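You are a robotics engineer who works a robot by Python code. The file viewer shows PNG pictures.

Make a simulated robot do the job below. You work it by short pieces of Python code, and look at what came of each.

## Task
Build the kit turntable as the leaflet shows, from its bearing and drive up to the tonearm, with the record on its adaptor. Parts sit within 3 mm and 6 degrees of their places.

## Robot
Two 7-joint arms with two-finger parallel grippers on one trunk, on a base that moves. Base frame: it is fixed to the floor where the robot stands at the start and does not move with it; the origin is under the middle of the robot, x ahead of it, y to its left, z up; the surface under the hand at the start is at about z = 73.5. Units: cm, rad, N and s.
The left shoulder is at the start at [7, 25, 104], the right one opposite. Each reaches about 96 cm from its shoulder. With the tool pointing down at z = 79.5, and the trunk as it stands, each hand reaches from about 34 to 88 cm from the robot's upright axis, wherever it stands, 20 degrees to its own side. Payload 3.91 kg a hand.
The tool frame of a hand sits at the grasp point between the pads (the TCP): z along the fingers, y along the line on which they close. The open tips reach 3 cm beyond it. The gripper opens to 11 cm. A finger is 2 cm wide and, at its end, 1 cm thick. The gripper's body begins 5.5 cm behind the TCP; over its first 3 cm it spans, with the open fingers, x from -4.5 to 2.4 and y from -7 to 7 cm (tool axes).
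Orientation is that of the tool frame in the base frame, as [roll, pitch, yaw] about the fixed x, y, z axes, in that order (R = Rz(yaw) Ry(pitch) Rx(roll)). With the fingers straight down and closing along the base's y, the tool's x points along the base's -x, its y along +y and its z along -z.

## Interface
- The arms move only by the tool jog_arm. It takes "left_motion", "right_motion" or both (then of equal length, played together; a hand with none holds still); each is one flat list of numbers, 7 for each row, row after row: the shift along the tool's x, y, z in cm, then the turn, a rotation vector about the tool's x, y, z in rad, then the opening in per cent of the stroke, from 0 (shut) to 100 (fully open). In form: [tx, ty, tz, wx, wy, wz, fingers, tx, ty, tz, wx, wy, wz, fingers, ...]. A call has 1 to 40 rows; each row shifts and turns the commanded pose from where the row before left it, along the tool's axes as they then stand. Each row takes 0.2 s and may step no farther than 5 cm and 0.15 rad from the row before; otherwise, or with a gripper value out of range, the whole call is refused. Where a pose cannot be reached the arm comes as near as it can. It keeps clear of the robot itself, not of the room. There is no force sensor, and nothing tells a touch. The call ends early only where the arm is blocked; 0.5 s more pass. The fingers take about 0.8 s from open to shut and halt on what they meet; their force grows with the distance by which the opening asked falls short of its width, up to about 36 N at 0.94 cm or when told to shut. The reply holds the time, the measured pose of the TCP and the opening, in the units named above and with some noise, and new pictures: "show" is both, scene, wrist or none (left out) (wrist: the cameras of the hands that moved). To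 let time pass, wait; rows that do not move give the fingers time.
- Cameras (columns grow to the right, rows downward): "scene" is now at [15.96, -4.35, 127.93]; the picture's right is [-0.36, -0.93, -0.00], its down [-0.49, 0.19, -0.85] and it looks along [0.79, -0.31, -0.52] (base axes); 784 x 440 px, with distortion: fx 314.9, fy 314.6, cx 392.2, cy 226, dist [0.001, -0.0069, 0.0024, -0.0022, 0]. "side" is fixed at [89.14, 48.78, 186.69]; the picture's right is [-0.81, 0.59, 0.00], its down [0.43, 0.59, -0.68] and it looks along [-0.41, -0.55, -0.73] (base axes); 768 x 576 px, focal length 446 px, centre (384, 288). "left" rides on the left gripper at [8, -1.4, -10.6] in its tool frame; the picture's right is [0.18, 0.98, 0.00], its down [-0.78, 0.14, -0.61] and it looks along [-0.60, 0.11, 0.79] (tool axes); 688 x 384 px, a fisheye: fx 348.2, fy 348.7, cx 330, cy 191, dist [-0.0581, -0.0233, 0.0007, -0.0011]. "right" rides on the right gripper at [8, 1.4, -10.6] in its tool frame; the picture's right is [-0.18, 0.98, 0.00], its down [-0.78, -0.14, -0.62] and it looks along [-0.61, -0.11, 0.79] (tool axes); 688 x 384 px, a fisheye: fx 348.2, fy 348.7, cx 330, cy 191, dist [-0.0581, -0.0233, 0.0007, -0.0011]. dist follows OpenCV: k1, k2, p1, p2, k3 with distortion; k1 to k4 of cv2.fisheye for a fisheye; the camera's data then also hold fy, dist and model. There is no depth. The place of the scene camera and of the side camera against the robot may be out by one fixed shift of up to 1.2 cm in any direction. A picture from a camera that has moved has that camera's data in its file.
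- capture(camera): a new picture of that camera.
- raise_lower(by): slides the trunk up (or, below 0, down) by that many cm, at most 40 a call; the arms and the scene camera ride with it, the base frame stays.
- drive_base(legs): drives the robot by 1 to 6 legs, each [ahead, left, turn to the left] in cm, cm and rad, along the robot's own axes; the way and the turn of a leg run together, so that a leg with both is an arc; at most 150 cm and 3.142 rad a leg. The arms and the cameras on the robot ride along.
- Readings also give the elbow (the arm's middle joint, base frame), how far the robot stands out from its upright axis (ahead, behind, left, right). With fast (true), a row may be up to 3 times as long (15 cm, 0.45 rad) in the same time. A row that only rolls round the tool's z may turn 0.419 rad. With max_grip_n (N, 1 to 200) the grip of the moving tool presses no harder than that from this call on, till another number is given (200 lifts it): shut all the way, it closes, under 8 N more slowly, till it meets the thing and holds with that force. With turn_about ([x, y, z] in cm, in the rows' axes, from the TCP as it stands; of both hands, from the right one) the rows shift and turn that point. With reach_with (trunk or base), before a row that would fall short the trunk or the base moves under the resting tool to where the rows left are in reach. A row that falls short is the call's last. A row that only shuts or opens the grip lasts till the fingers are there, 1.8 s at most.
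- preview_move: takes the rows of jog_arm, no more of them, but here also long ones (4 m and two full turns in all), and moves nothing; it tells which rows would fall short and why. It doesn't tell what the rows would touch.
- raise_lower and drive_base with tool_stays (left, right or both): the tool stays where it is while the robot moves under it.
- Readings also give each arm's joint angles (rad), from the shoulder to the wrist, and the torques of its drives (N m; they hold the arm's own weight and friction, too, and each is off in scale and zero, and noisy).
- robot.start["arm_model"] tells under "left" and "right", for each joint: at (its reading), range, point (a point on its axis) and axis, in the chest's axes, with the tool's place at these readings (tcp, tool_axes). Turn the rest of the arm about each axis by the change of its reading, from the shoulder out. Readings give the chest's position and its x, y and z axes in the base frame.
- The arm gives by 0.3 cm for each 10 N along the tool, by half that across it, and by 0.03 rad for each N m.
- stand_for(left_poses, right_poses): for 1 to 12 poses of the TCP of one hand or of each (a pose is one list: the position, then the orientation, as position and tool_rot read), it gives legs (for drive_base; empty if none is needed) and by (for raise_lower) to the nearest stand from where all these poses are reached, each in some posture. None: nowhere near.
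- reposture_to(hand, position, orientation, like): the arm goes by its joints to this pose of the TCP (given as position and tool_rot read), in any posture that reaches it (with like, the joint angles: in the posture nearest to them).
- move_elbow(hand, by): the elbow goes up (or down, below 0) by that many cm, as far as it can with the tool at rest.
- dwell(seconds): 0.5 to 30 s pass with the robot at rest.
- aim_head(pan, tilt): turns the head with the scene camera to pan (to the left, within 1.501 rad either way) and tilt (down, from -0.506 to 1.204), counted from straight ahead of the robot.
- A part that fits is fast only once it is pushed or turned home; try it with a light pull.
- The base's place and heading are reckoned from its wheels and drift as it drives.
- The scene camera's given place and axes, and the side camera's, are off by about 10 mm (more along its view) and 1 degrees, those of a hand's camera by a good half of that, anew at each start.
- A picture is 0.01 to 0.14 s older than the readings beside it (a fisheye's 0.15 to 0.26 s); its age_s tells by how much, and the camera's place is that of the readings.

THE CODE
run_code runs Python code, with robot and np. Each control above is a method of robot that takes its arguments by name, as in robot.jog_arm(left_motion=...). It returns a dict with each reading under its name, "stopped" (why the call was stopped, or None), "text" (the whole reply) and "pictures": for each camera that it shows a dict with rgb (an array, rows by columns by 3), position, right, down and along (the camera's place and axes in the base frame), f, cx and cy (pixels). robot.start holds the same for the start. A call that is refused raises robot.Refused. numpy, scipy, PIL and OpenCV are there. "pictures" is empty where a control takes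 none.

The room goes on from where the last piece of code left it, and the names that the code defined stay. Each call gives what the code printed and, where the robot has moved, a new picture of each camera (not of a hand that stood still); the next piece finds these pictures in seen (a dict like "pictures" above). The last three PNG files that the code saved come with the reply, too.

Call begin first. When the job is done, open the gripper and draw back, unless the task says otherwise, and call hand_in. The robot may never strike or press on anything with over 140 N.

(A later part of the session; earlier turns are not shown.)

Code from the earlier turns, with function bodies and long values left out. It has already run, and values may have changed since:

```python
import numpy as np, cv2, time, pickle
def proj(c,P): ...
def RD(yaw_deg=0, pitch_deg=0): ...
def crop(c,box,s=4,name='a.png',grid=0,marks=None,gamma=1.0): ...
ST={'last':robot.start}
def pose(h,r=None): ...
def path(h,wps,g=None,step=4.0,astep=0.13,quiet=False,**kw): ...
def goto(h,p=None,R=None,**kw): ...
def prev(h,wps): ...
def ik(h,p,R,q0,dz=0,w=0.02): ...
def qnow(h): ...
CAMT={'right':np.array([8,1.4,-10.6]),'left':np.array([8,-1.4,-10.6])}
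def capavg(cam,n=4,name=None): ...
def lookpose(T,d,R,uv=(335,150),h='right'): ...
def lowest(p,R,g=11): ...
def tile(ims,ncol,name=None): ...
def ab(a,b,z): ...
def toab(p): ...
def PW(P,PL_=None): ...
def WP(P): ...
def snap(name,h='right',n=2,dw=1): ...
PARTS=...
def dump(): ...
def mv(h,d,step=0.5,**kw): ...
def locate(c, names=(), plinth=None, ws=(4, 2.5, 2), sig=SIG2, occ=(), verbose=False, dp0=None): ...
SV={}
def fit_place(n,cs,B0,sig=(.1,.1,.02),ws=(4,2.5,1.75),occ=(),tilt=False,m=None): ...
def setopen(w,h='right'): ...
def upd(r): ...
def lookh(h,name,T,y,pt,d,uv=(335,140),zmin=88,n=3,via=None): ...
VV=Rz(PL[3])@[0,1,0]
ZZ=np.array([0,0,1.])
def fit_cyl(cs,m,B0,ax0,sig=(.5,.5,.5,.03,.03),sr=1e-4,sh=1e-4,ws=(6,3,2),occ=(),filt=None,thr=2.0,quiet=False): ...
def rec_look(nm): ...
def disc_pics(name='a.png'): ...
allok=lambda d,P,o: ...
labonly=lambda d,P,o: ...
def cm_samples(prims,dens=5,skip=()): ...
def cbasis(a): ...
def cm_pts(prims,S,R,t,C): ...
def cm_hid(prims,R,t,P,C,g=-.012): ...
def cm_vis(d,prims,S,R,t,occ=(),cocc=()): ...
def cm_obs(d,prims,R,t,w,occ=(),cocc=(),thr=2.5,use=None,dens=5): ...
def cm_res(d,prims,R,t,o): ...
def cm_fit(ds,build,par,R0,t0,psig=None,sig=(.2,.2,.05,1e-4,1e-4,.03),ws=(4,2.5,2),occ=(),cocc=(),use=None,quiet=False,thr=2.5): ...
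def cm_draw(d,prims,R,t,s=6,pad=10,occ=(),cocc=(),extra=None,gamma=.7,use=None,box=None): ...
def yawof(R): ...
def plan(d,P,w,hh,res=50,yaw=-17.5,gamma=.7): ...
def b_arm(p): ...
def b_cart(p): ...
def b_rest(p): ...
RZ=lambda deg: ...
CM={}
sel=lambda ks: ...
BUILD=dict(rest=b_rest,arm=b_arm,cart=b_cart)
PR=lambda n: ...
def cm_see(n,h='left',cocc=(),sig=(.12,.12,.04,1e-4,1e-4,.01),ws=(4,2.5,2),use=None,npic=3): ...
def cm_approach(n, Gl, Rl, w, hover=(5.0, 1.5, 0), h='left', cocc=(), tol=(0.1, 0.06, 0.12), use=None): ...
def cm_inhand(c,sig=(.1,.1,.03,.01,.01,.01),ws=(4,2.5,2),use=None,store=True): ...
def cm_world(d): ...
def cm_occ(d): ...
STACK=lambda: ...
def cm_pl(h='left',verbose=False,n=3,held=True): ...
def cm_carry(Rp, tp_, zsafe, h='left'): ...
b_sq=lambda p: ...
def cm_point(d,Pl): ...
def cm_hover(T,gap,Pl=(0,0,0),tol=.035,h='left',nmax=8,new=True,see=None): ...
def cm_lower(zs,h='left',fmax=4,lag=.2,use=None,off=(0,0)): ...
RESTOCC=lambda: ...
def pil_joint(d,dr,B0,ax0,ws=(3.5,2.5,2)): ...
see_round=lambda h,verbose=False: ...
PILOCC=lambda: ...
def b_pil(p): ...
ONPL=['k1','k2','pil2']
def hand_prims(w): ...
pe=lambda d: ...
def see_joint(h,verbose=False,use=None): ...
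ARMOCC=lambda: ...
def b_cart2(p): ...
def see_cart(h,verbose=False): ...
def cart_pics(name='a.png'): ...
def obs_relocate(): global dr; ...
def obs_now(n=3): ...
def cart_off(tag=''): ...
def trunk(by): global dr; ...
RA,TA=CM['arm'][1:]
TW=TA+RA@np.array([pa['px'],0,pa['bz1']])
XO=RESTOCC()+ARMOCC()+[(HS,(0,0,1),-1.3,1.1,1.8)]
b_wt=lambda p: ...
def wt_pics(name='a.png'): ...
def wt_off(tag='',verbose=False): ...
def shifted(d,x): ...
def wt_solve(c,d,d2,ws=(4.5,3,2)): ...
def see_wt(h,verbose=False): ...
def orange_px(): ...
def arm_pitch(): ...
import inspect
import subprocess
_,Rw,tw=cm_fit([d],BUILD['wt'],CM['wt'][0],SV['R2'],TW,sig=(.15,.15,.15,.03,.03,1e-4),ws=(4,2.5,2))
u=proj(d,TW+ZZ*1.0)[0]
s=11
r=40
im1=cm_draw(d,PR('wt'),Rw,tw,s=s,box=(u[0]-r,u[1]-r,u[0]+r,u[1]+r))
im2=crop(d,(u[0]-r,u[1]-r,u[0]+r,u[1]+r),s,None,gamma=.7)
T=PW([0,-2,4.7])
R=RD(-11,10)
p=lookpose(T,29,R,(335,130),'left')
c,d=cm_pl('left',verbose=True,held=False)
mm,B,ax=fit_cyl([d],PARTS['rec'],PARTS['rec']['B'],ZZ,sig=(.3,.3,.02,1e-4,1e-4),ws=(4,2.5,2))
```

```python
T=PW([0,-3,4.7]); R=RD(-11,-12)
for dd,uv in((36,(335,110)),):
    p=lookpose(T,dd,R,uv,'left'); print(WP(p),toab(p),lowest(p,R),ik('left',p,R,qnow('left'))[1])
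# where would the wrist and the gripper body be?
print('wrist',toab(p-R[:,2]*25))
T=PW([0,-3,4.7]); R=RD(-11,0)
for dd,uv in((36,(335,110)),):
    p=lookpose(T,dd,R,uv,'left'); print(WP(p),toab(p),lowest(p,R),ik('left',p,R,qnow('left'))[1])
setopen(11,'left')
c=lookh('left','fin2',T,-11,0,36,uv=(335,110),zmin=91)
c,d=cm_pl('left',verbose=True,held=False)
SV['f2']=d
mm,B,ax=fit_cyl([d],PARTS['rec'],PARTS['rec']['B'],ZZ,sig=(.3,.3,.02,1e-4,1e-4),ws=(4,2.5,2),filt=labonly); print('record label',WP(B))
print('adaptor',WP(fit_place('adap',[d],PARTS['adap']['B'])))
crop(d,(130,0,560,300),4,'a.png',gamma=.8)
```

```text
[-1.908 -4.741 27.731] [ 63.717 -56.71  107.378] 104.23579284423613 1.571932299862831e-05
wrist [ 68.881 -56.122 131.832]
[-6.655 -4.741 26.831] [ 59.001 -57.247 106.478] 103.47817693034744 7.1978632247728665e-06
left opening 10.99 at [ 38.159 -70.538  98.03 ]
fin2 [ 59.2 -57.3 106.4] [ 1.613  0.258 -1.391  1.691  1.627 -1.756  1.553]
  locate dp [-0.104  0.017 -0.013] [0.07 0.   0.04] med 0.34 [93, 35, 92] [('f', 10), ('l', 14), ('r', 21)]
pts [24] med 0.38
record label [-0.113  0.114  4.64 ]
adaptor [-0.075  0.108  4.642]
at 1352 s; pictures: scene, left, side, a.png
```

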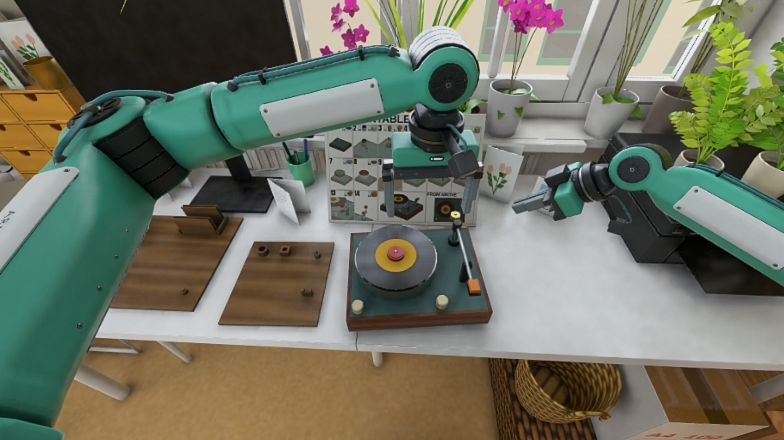

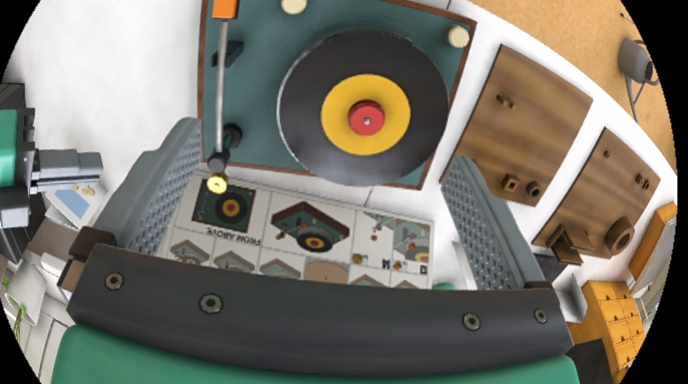

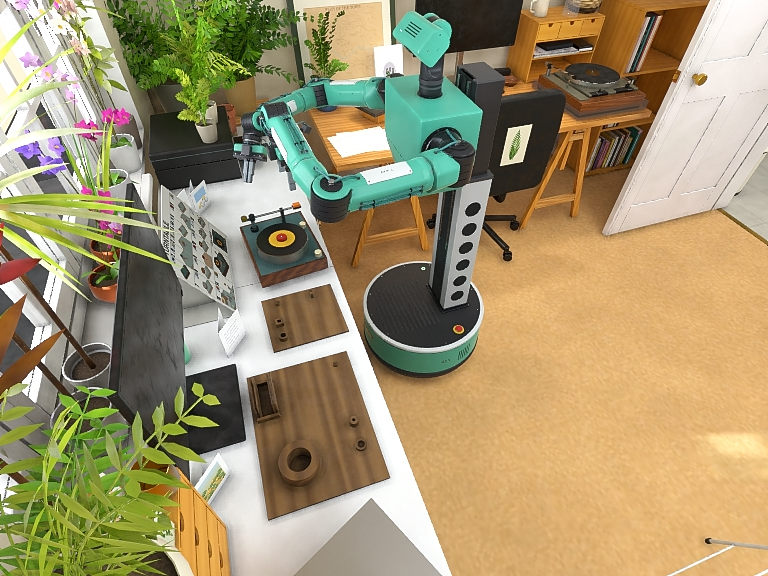

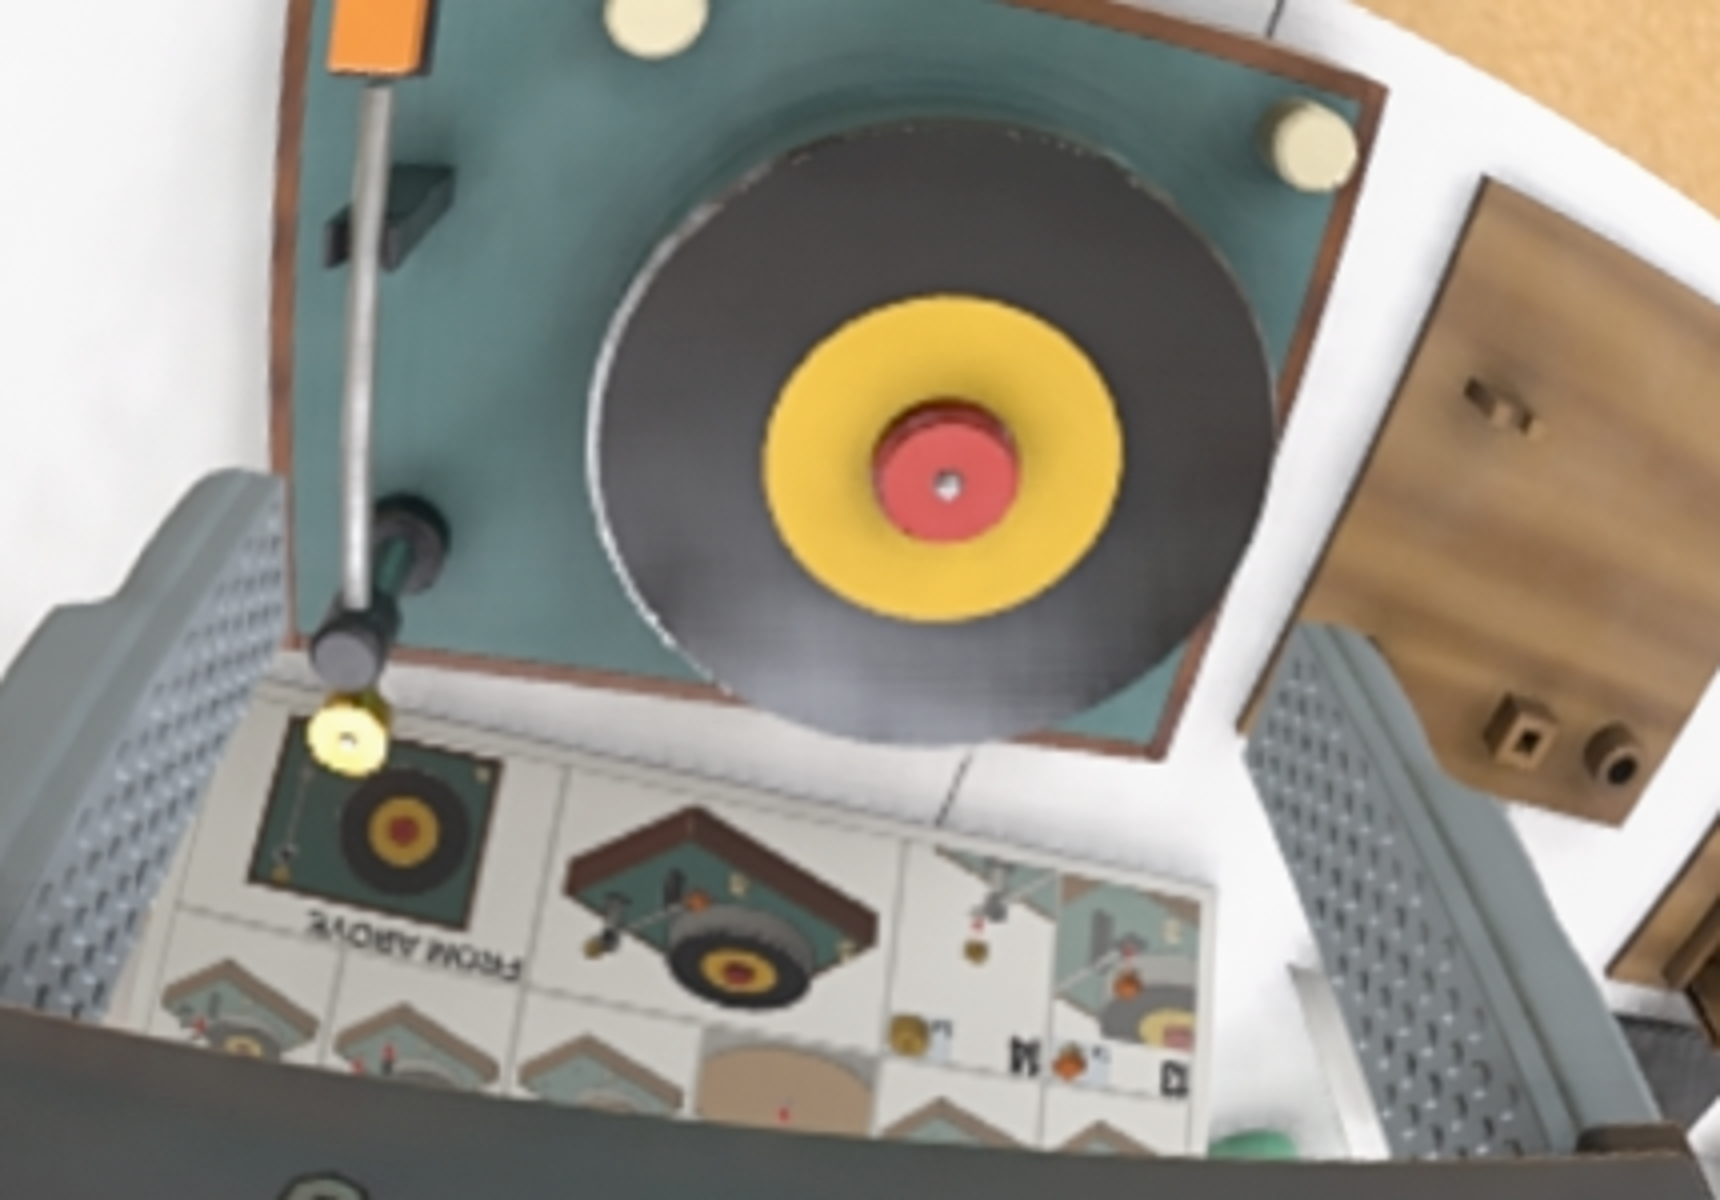

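```python
goto('left',ab(52,-30,106),RD(0,0))
TC=CM['cart'][2]; print('cart',WP(TC),CM['cart'][0])
T=PW([-10.1,-14.5,5.6])
for y,pt,dd,uv in ((79,45,19,(335,120)),(60,45,19,(335,120)),(60,50,19,(335,120)),(45,50,19,(335,120)),(79,45,21,(335,110))):
    R=RD(y,pt); p=lookpose(T,dd,R,uv,'right'); q,e=ik('right',p,R,qnow('right'))
    cam=p+R@CAMT['right']
    print(y,pt,dd,'tcp',WP(p).round(1),'cam',WP(cam).round(1),'low',round(lowest(p,R,1),1),'ik',round(e,3),'tip',WP(p+R[:,2]*3).round(1),'wrist',toab(p-R[:,2]*25).round(1))
```

```text
left at [ 40.522 -44.109 105.99 ] err [-0.051  0.14  -0.01 ] deg [-0.32  0.06 -0.12] open 10.99
cart [-10.195 -14.501   4.948] {'l0': np.float64(0.9533815801120124), 'w0': np.float64(0.7195947376854639), 'h0': np.float64(1.2046426739141567), 'l1': np.float64(1.2650130065827416), 'w1': np.float64(0.922969260676297), 'h1': np.float64(2.105151419257789)}
79 45 19 tcp [ -9.9 -19.3   9.9] cam [-11.3 -32.4  11.8] low 86.7 ik 0.0 tip [ -9.9 -17.2   7.8] wrist [ 59.4 -89.6 107.3]
60 45 19 tcp [-11.5 -19.1   9.9] cam [-17.1 -31.1  11.8] low 86.7 ik 0.0 tip [-10.8 -17.1   7.8] wrist [ 52.  -89.3 107.3]
60 50 19 tcp [-11.6 -19.4   9.5] cam [-17.2 -31.5  10.2] low 86.4 ik 0.0 tip [-10.8 -17.2   7.6] wrist [ 51.6 -91.1 105.2]
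45 50 19 tcp [-12.8 -18.9   9.5] cam [-21.4 -29.1  10.2] low 86.4 ik 0.0 tip [-11.5 -17.    7.6] wrist [ 45.6 -89.  105.2]
79 45 21 tcp [ -9.9 -21.   11.1] cam [-11.3 -34.1  13. ] low 88.0 ik 0.0 tip [ -9.9 -18.8   9. ] wrist [ 59.6 -91.3 108.5]
at 1354 s; pictures: scene, left, side
```

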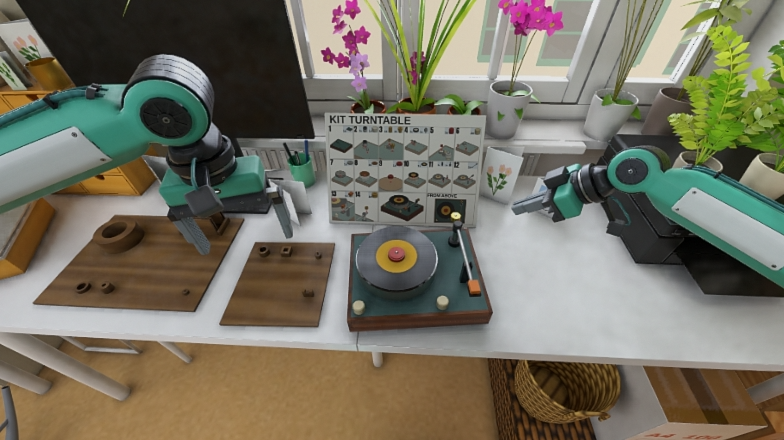

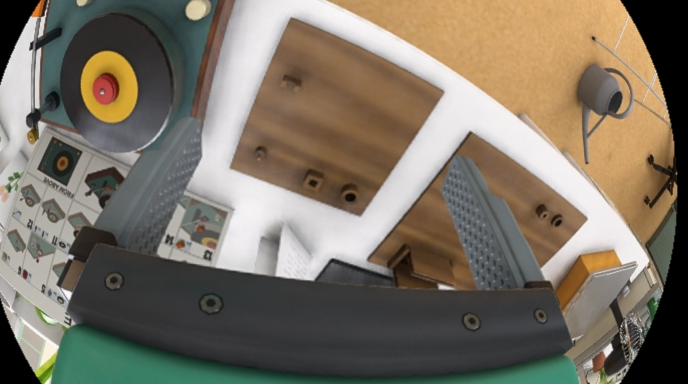

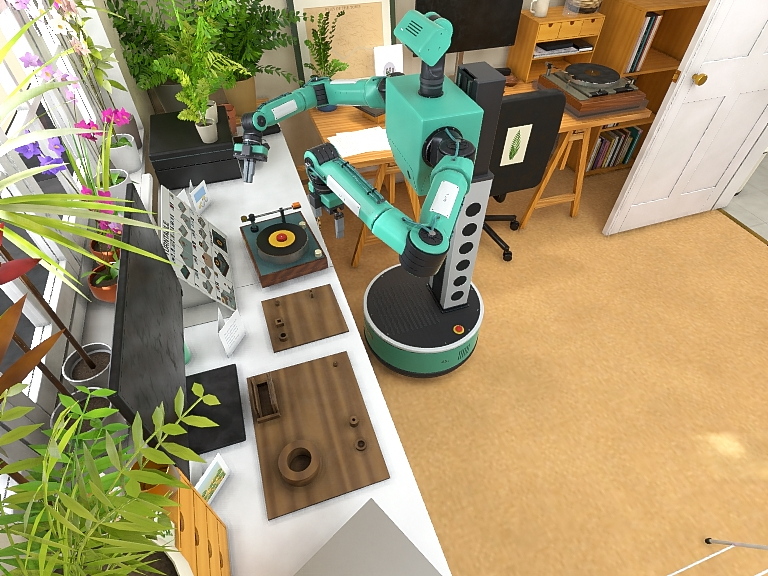

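```python
R=RD(48,53); p=lookpose(T,21.5,R,(335,115),'right'); cam=p+R@CAMT['right']
print('tcp',WP(p).round(1),'cam',WP(cam).round(1),'low',round(lowest(p,R,1),1),'tip',WP(p+R[:,2]*3).round(1),'wrist',toab(p-R[:,2]*25).round(1),ik('right',p,R,qnow('right'))[1])
p0,R0=pose('right'); print('wrist now',toab(p0-R0[:,2]*25).round(1))
pv=p-VV*3+ZZ*4
prev('right',[(pv,R),(p,R)])
```

```text
tcp [-14.  -21.2  10. ] cam [-22.1 -31.8  10. ] low 86.4 tip [-12.8 -19.1   8.2] wrist [ 45.3 -92.6 104.7] 2.0869891970056775e-05
wrist now [ 62.7 -93.6 113.4]
every row is in reach
at 1354 s; pictures: scene, side
```

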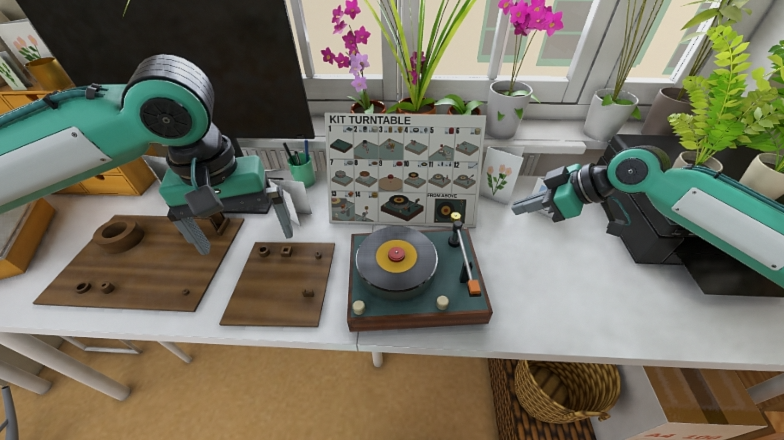

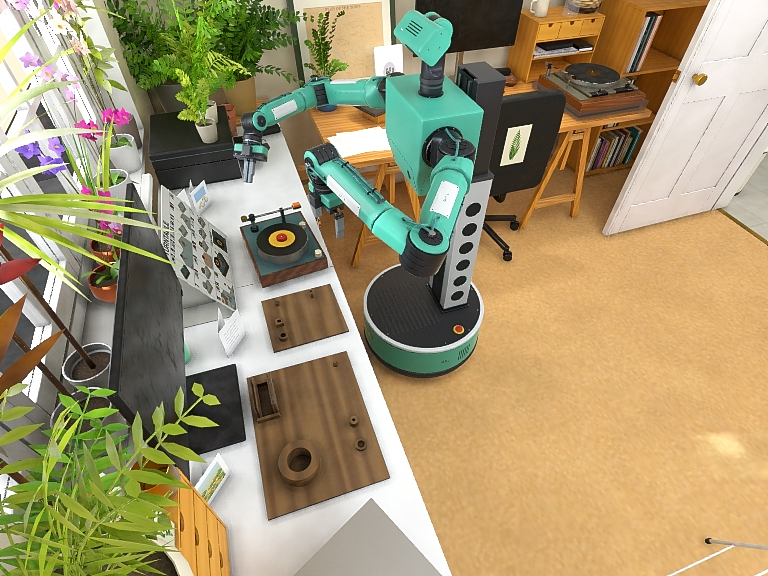

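```python
path('right',[(pv,R)],step=2.5)
path('right',[(p,R)],step=1.2)
c=snap('fin3','right',n=4)
d=locate(c,ONPL,[],occ=STACK()+XO,verbose=True)
SV['f3']=d
u=proj(d,T)[0]; r=60
im=crop(d,(u[0]-r-30,u[1]-r,u[0]+r+30,u[1]+r),9,None,gamma=.7).rotate(180); im.save('a.png')
crop(d,(0,0,688,384),2,None,gamma=.8).rotate(180).save('b.png')
```

```text
right at [ 27.977 -89.995  93.6  ] err [-0.15   0.005 -0.043] deg [ 0.12 -0.04 -0.09] open 0.44
right at [ 28.658 -87.065  89.61 ] err [-0.042 -0.009 -0.033] deg [0.17 0.02 0.  ] open 0.44
  locate dp [0.016 0.097 0.069] [-0.04  0.06 -0.12] med 0.63 [93, 94, 148] [('f', 24), ('r', 24)]
at 1358 s; pictures: scene, right, side, a.png, b.png
```

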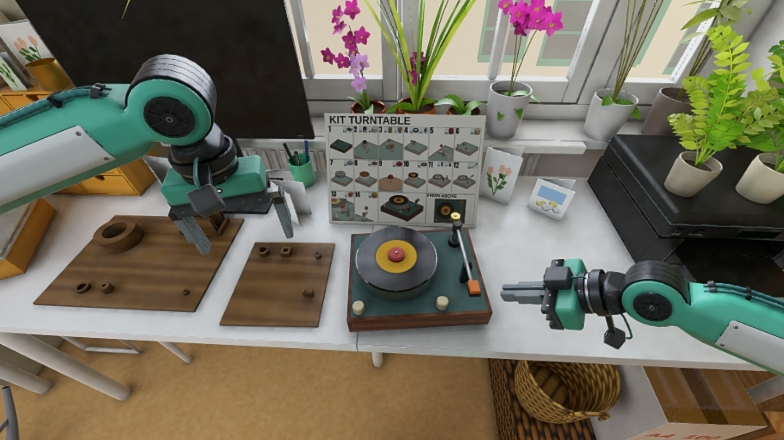

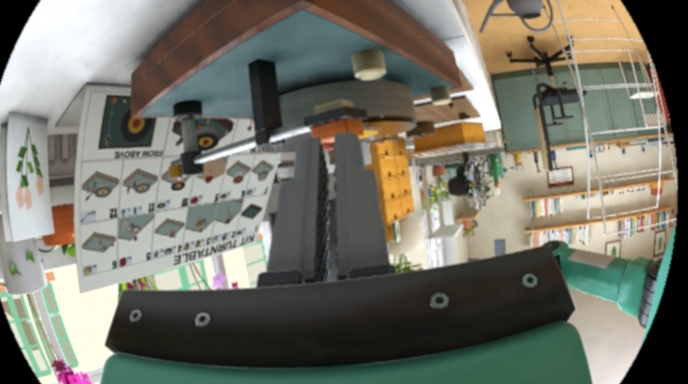

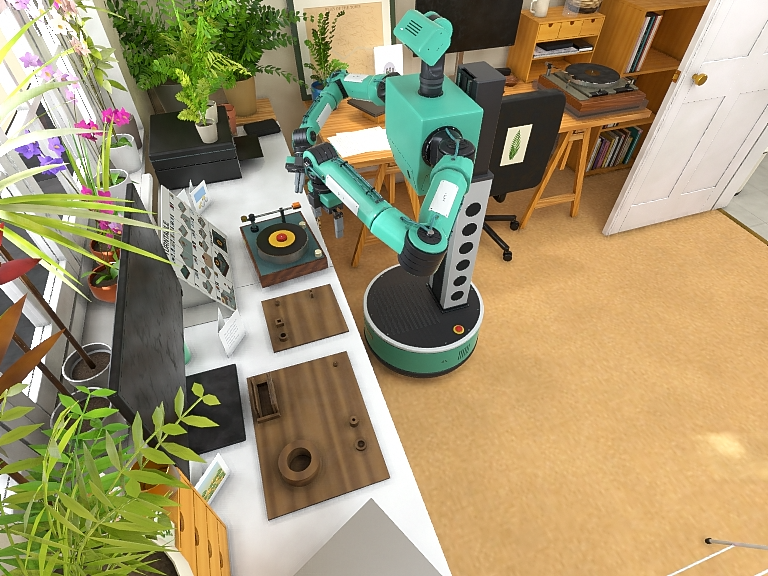

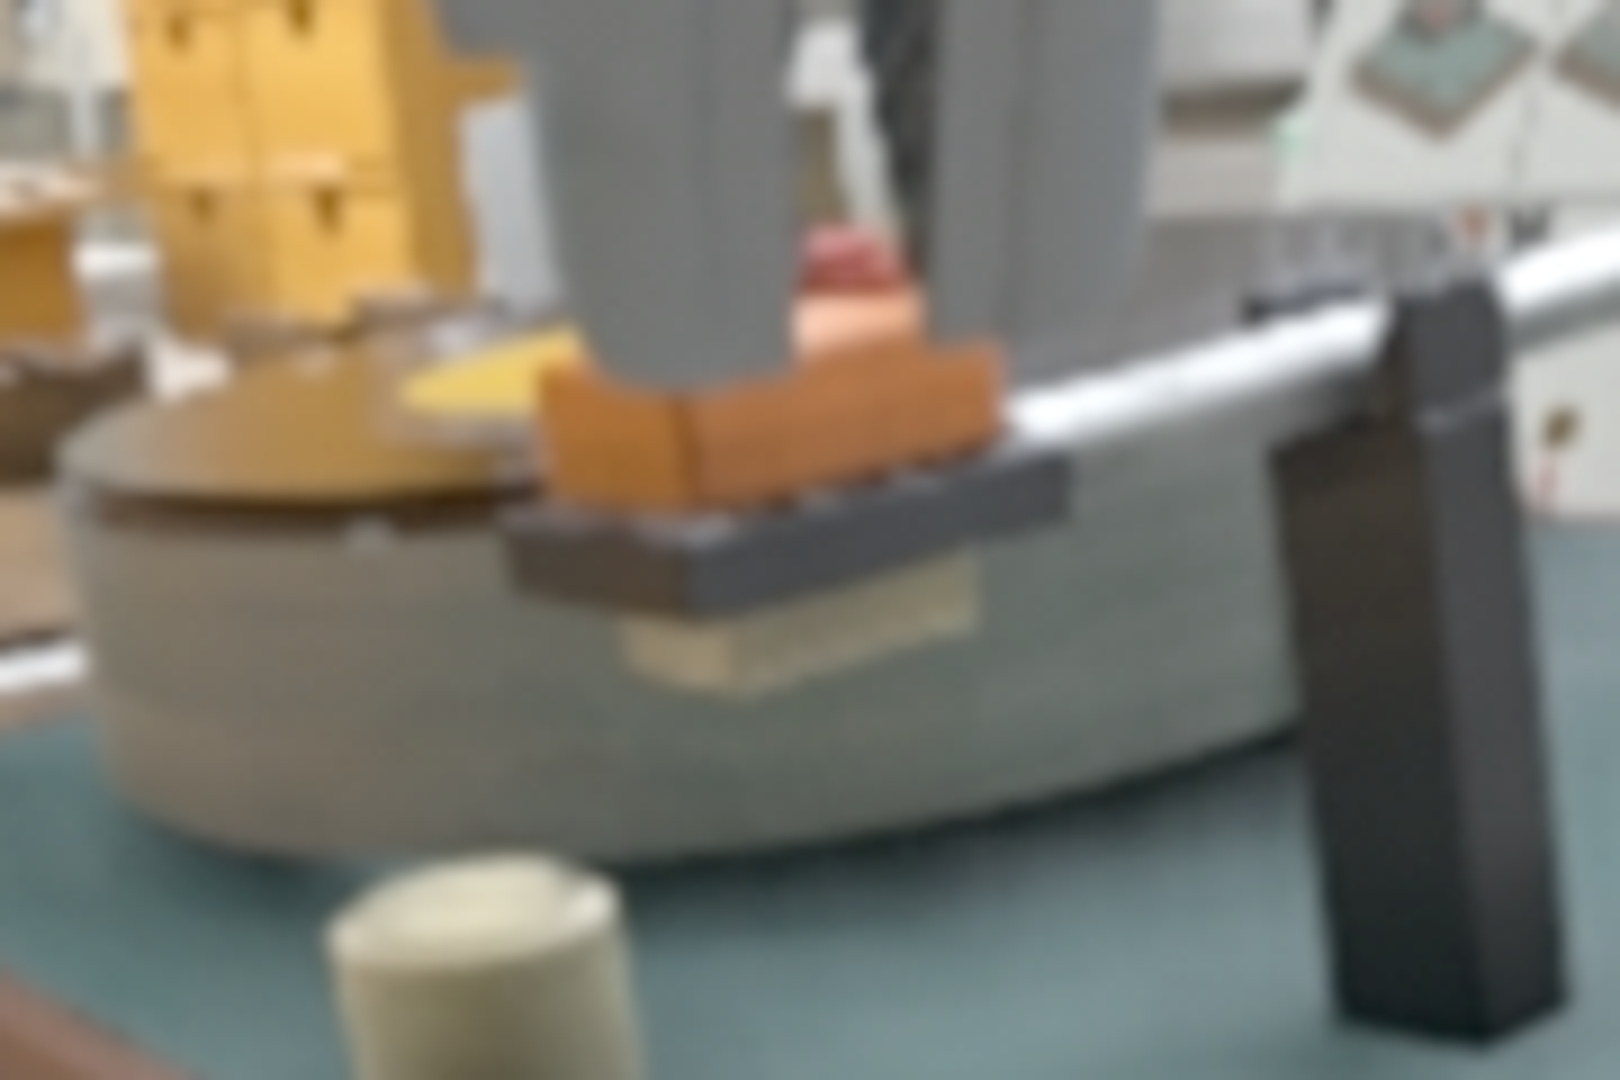

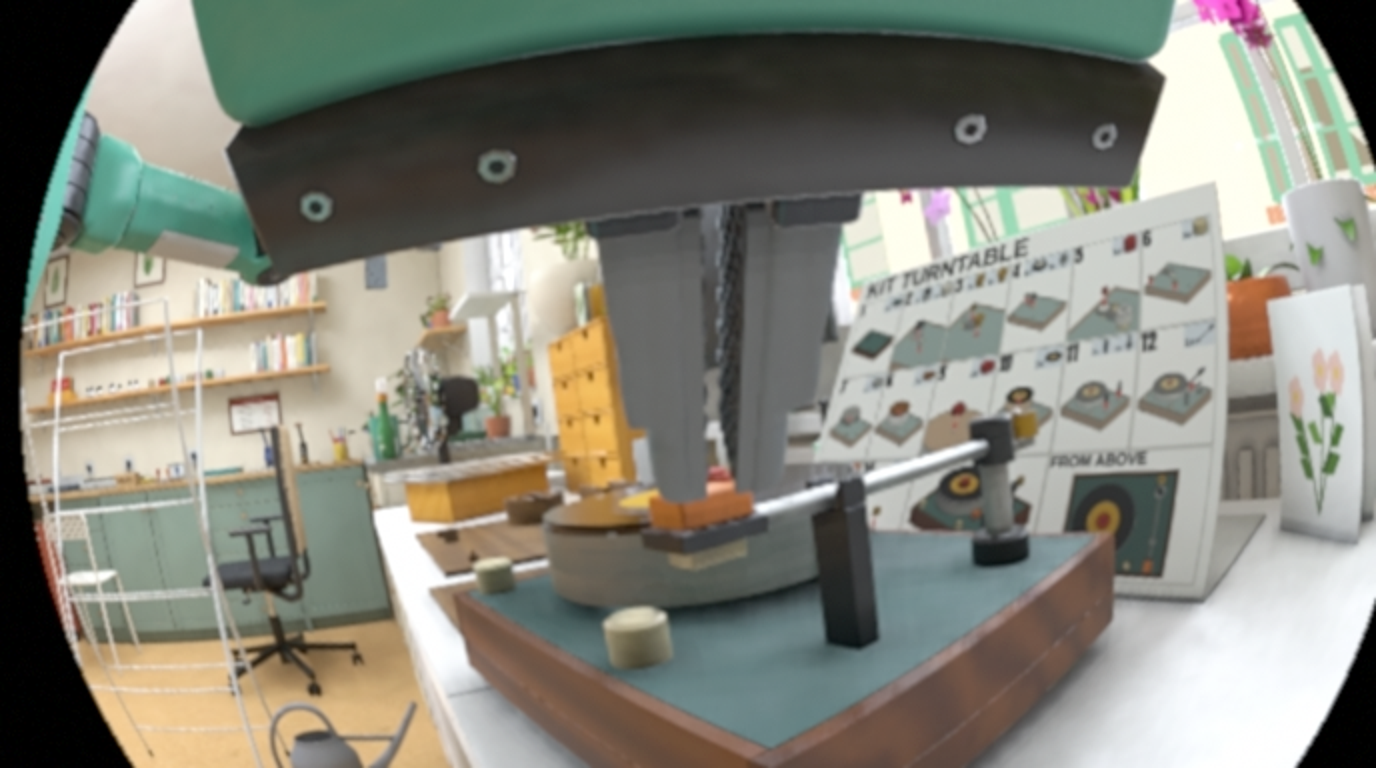

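```python
d=SV['f3']
for n in ('arm','cart','rest','pil'):
    par,R0,t0=CM[n]
    print(n,'model at',WP(t0).round(2),'yaw',round(yawof(R0),1))
    _,Rn,tn=cm_fit([d,SV['f1'],SV['f2']],BUILD[n],par,R0,t0,sig=(.1,.1,.1,.02,.02,.02),ws=(3,2),occ=[],cocc=[(PR(m),*CM[m][1:]) for m in ('arm','cart','rest','pil') if m!=n])
    print('   fit',WP(tn).round(2),'yaw',round(yawof(Rn),1),'tilt',np.degrees(np.arccos(abs(Rn[2,2]))).round(2))
B,tl=fit_place('plat',[d,SV['f1'],SV['f2']],PW([-.05,.05,0.93]),sig=(.15,.15,.1),tilt=True,occ=XO); print('platter',WP(B),tl)
u=proj(d,T)[0]; r=45
a=cm_draw(d,PR('cart'),*CM['cart'][1:],s=9,cocc=[(PR('arm'),*CM['arm'][1:])],box=(u[0]-r,u[1]-r,u[0]+r,u[1]+r)).rotate(180)
b=cm_draw(d,PR('arm'),*CM['arm'][1:],s=9,cocc=[(PR('cart'),*CM['cart'][1:])],box=(u[0]-r,u[1]-r,u[0]+r,u[1]+r)).rotate(180)
tile([a,b],2,'a.png');
```

```text
arm model at [  6.64 -14.54   4.82] yaw -11.1
  pts [336, 106, 283] med 0.5
   fit [  6.63 -14.53   4.76] yaw -11.2 tilt 0.31
cart model at [-10.2  -14.5    4.95] yaw -11.5
  pts [40, 35, 26] med 0.29
   fit [-10.16 -14.44   4.81] yaw -12.0 tilt 0.05
rest model at [ -4.45 -14.53  -1.98] yaw -11.6
  pts [147, 144, 152] med 0.24
   fit [ -4.46 -14.52  -2.  ] yaw -12.0 tilt 0.05
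pil model at [  6.68 -14.53   0.  ] yaw -11.0
  pts [117, 74] med 0.23
   fit [  6.68 -14.53   0.02] yaw -11.0 tilt 0.88
platter [0.038 0.078 0.995] [-1.308  0.168]
at 1358 s; pictures: a.png
```

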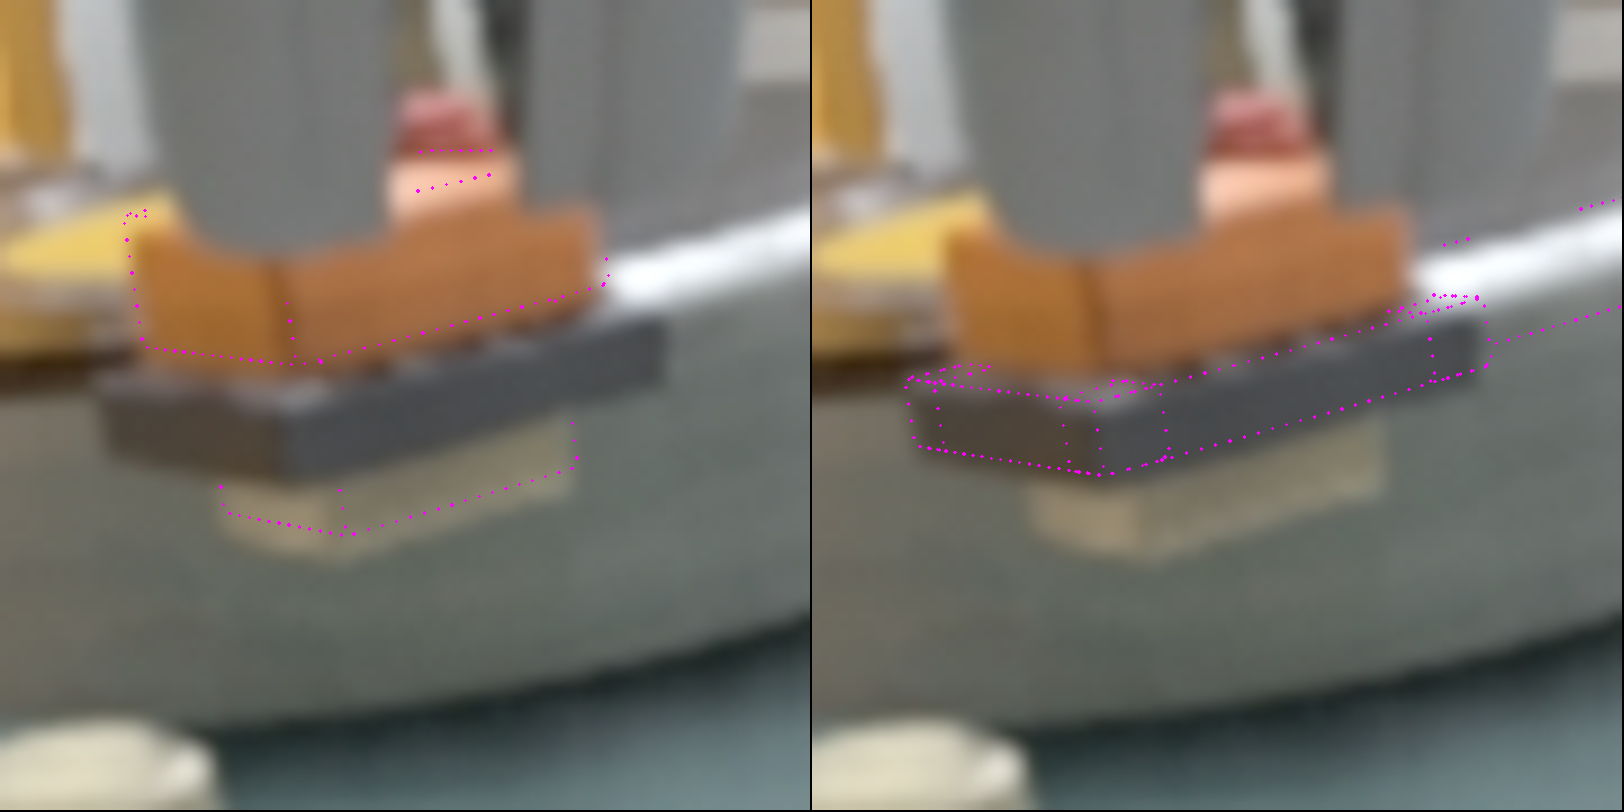

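```python
p0,R0=pose('right')
path('right',[(p0-VV*3+ZZ*5,R0)],step=1.5)
p1=pose('right')[0]
wps=[(p1+ZZ*7,RD(40,40)),(ab(50,-80,105),RD(0,0))]
r=prev('right',wps)
if 'every row' in r['text']:
    path('right',wps,step=2.5,astep=0.1)
    setopen(11,'right')
robot.dwell(seconds=2.0)
for h in('left','right'): print(h,toab(pose(h)[0]).round(1),ST['last'][h+'_opening'])
```

```text
right at [ 28.091 -89.889  94.78 ] err [0.026 0.13  0.16 ] deg [0. 0. 0.] open 0.44
every row is in reach
right at [ 23.729 -91.165 105.02 ] err [0.1   0.167 0.02 ] deg [-0.15 -0.17  0.05] open 0.44
right opening 11.0 at [ 23.681 -91.124 104.99 ]
left [ 52.1 -30.2 106.1] 10.99
right [ 50.  -79.8 105. ] 11.0
at 1366 s; pictures: scene, right, side
```

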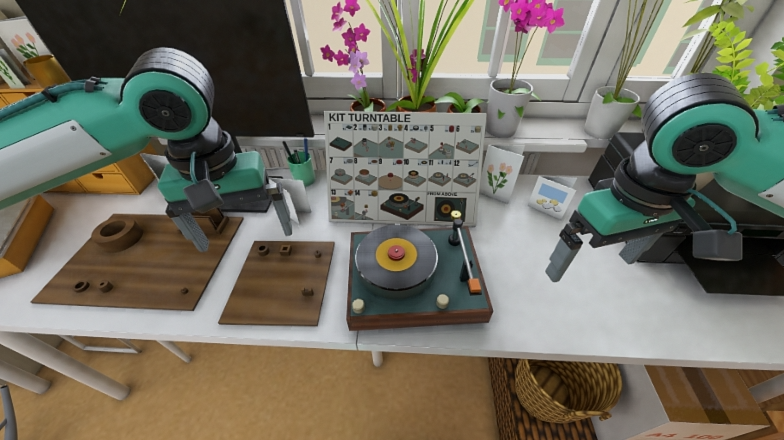

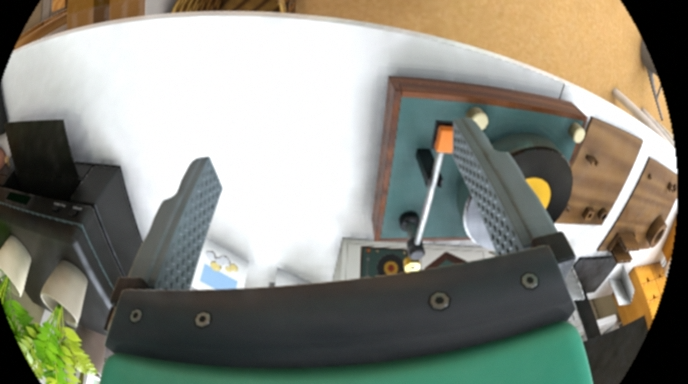

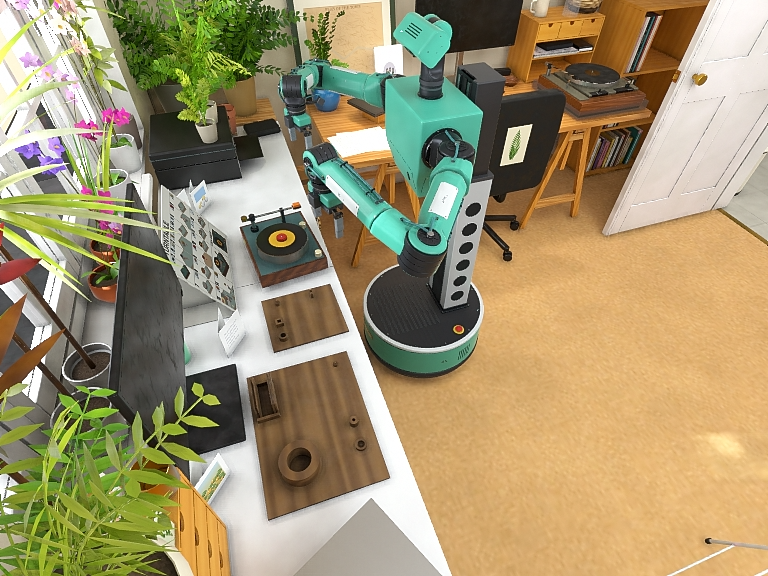

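```python
s1=capavg('scene',3,None)
upd(robot.dwell(seconds=5))
s2=capavg('scene',3,None)
a=robot.start['pictures']['side']; b=capavg('side',3,None)
A=crop(a,(0,60,430,576),2,None); Bm=crop(b,(0,60,430,576),2,None)
tile([A,Bm],2,'a.png')
x=crop(s1,(315,185,505,340),5,None); y=crop(s2,(315,185,505,340),5,None)
tile([x,y],2,'b.png')
print('diff on turntable',np.abs(s1['rgb'][205:335,345:495].astype(float)-s2['rgb'][205:335,345:495]).mean())
dump()
```

```text
diff on turntable 1.07817094017094
at 1371 s; pictures: scene, side, a.png, b.png
```

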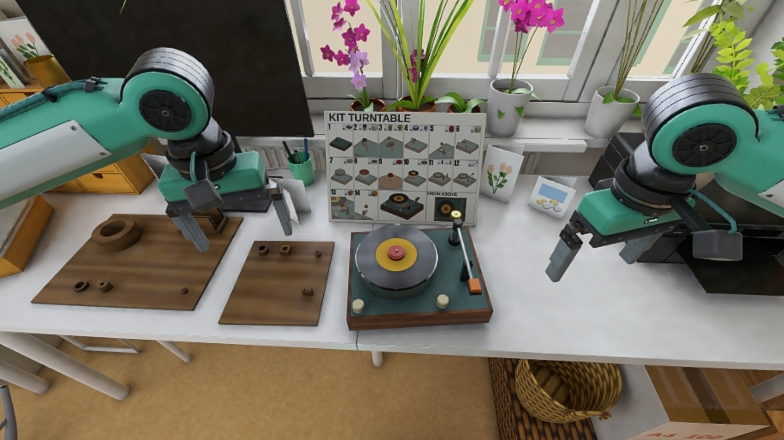

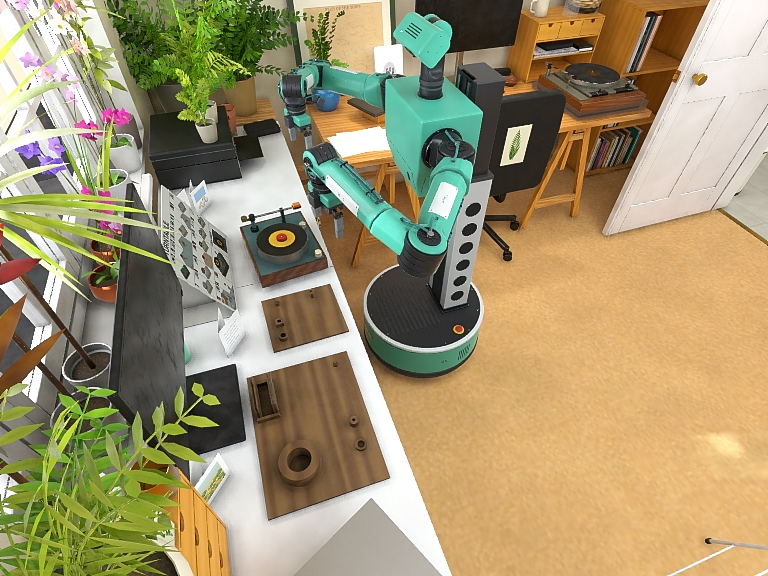

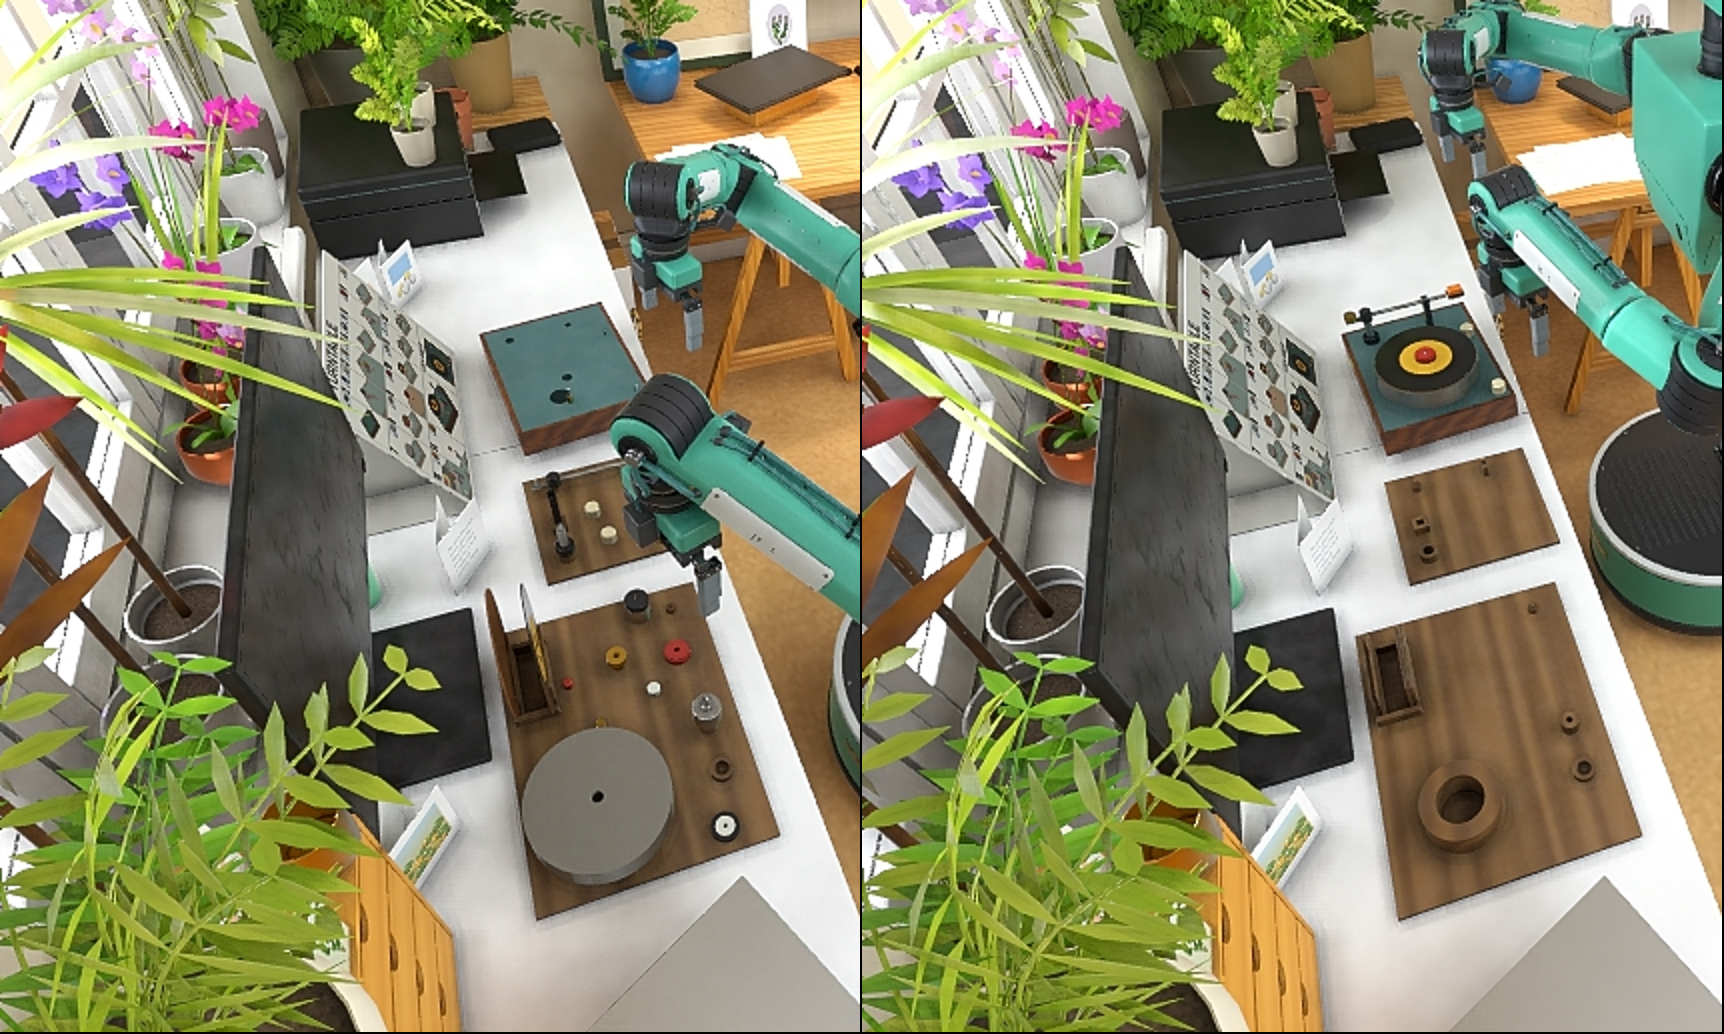

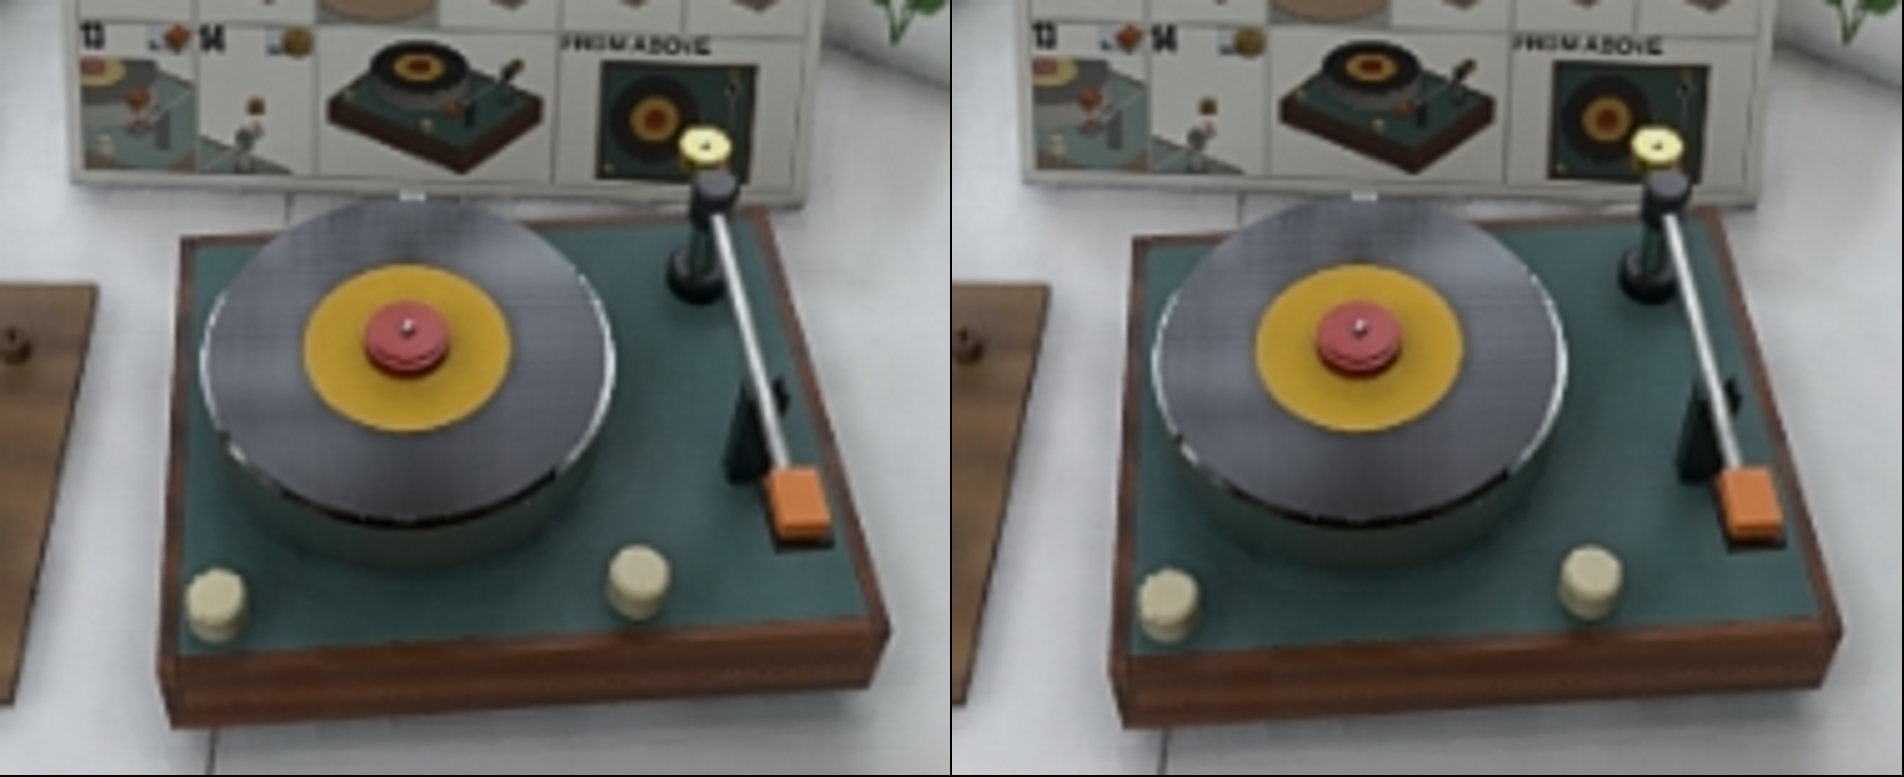

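Request:
hand_in()

```text
Handed in.
```

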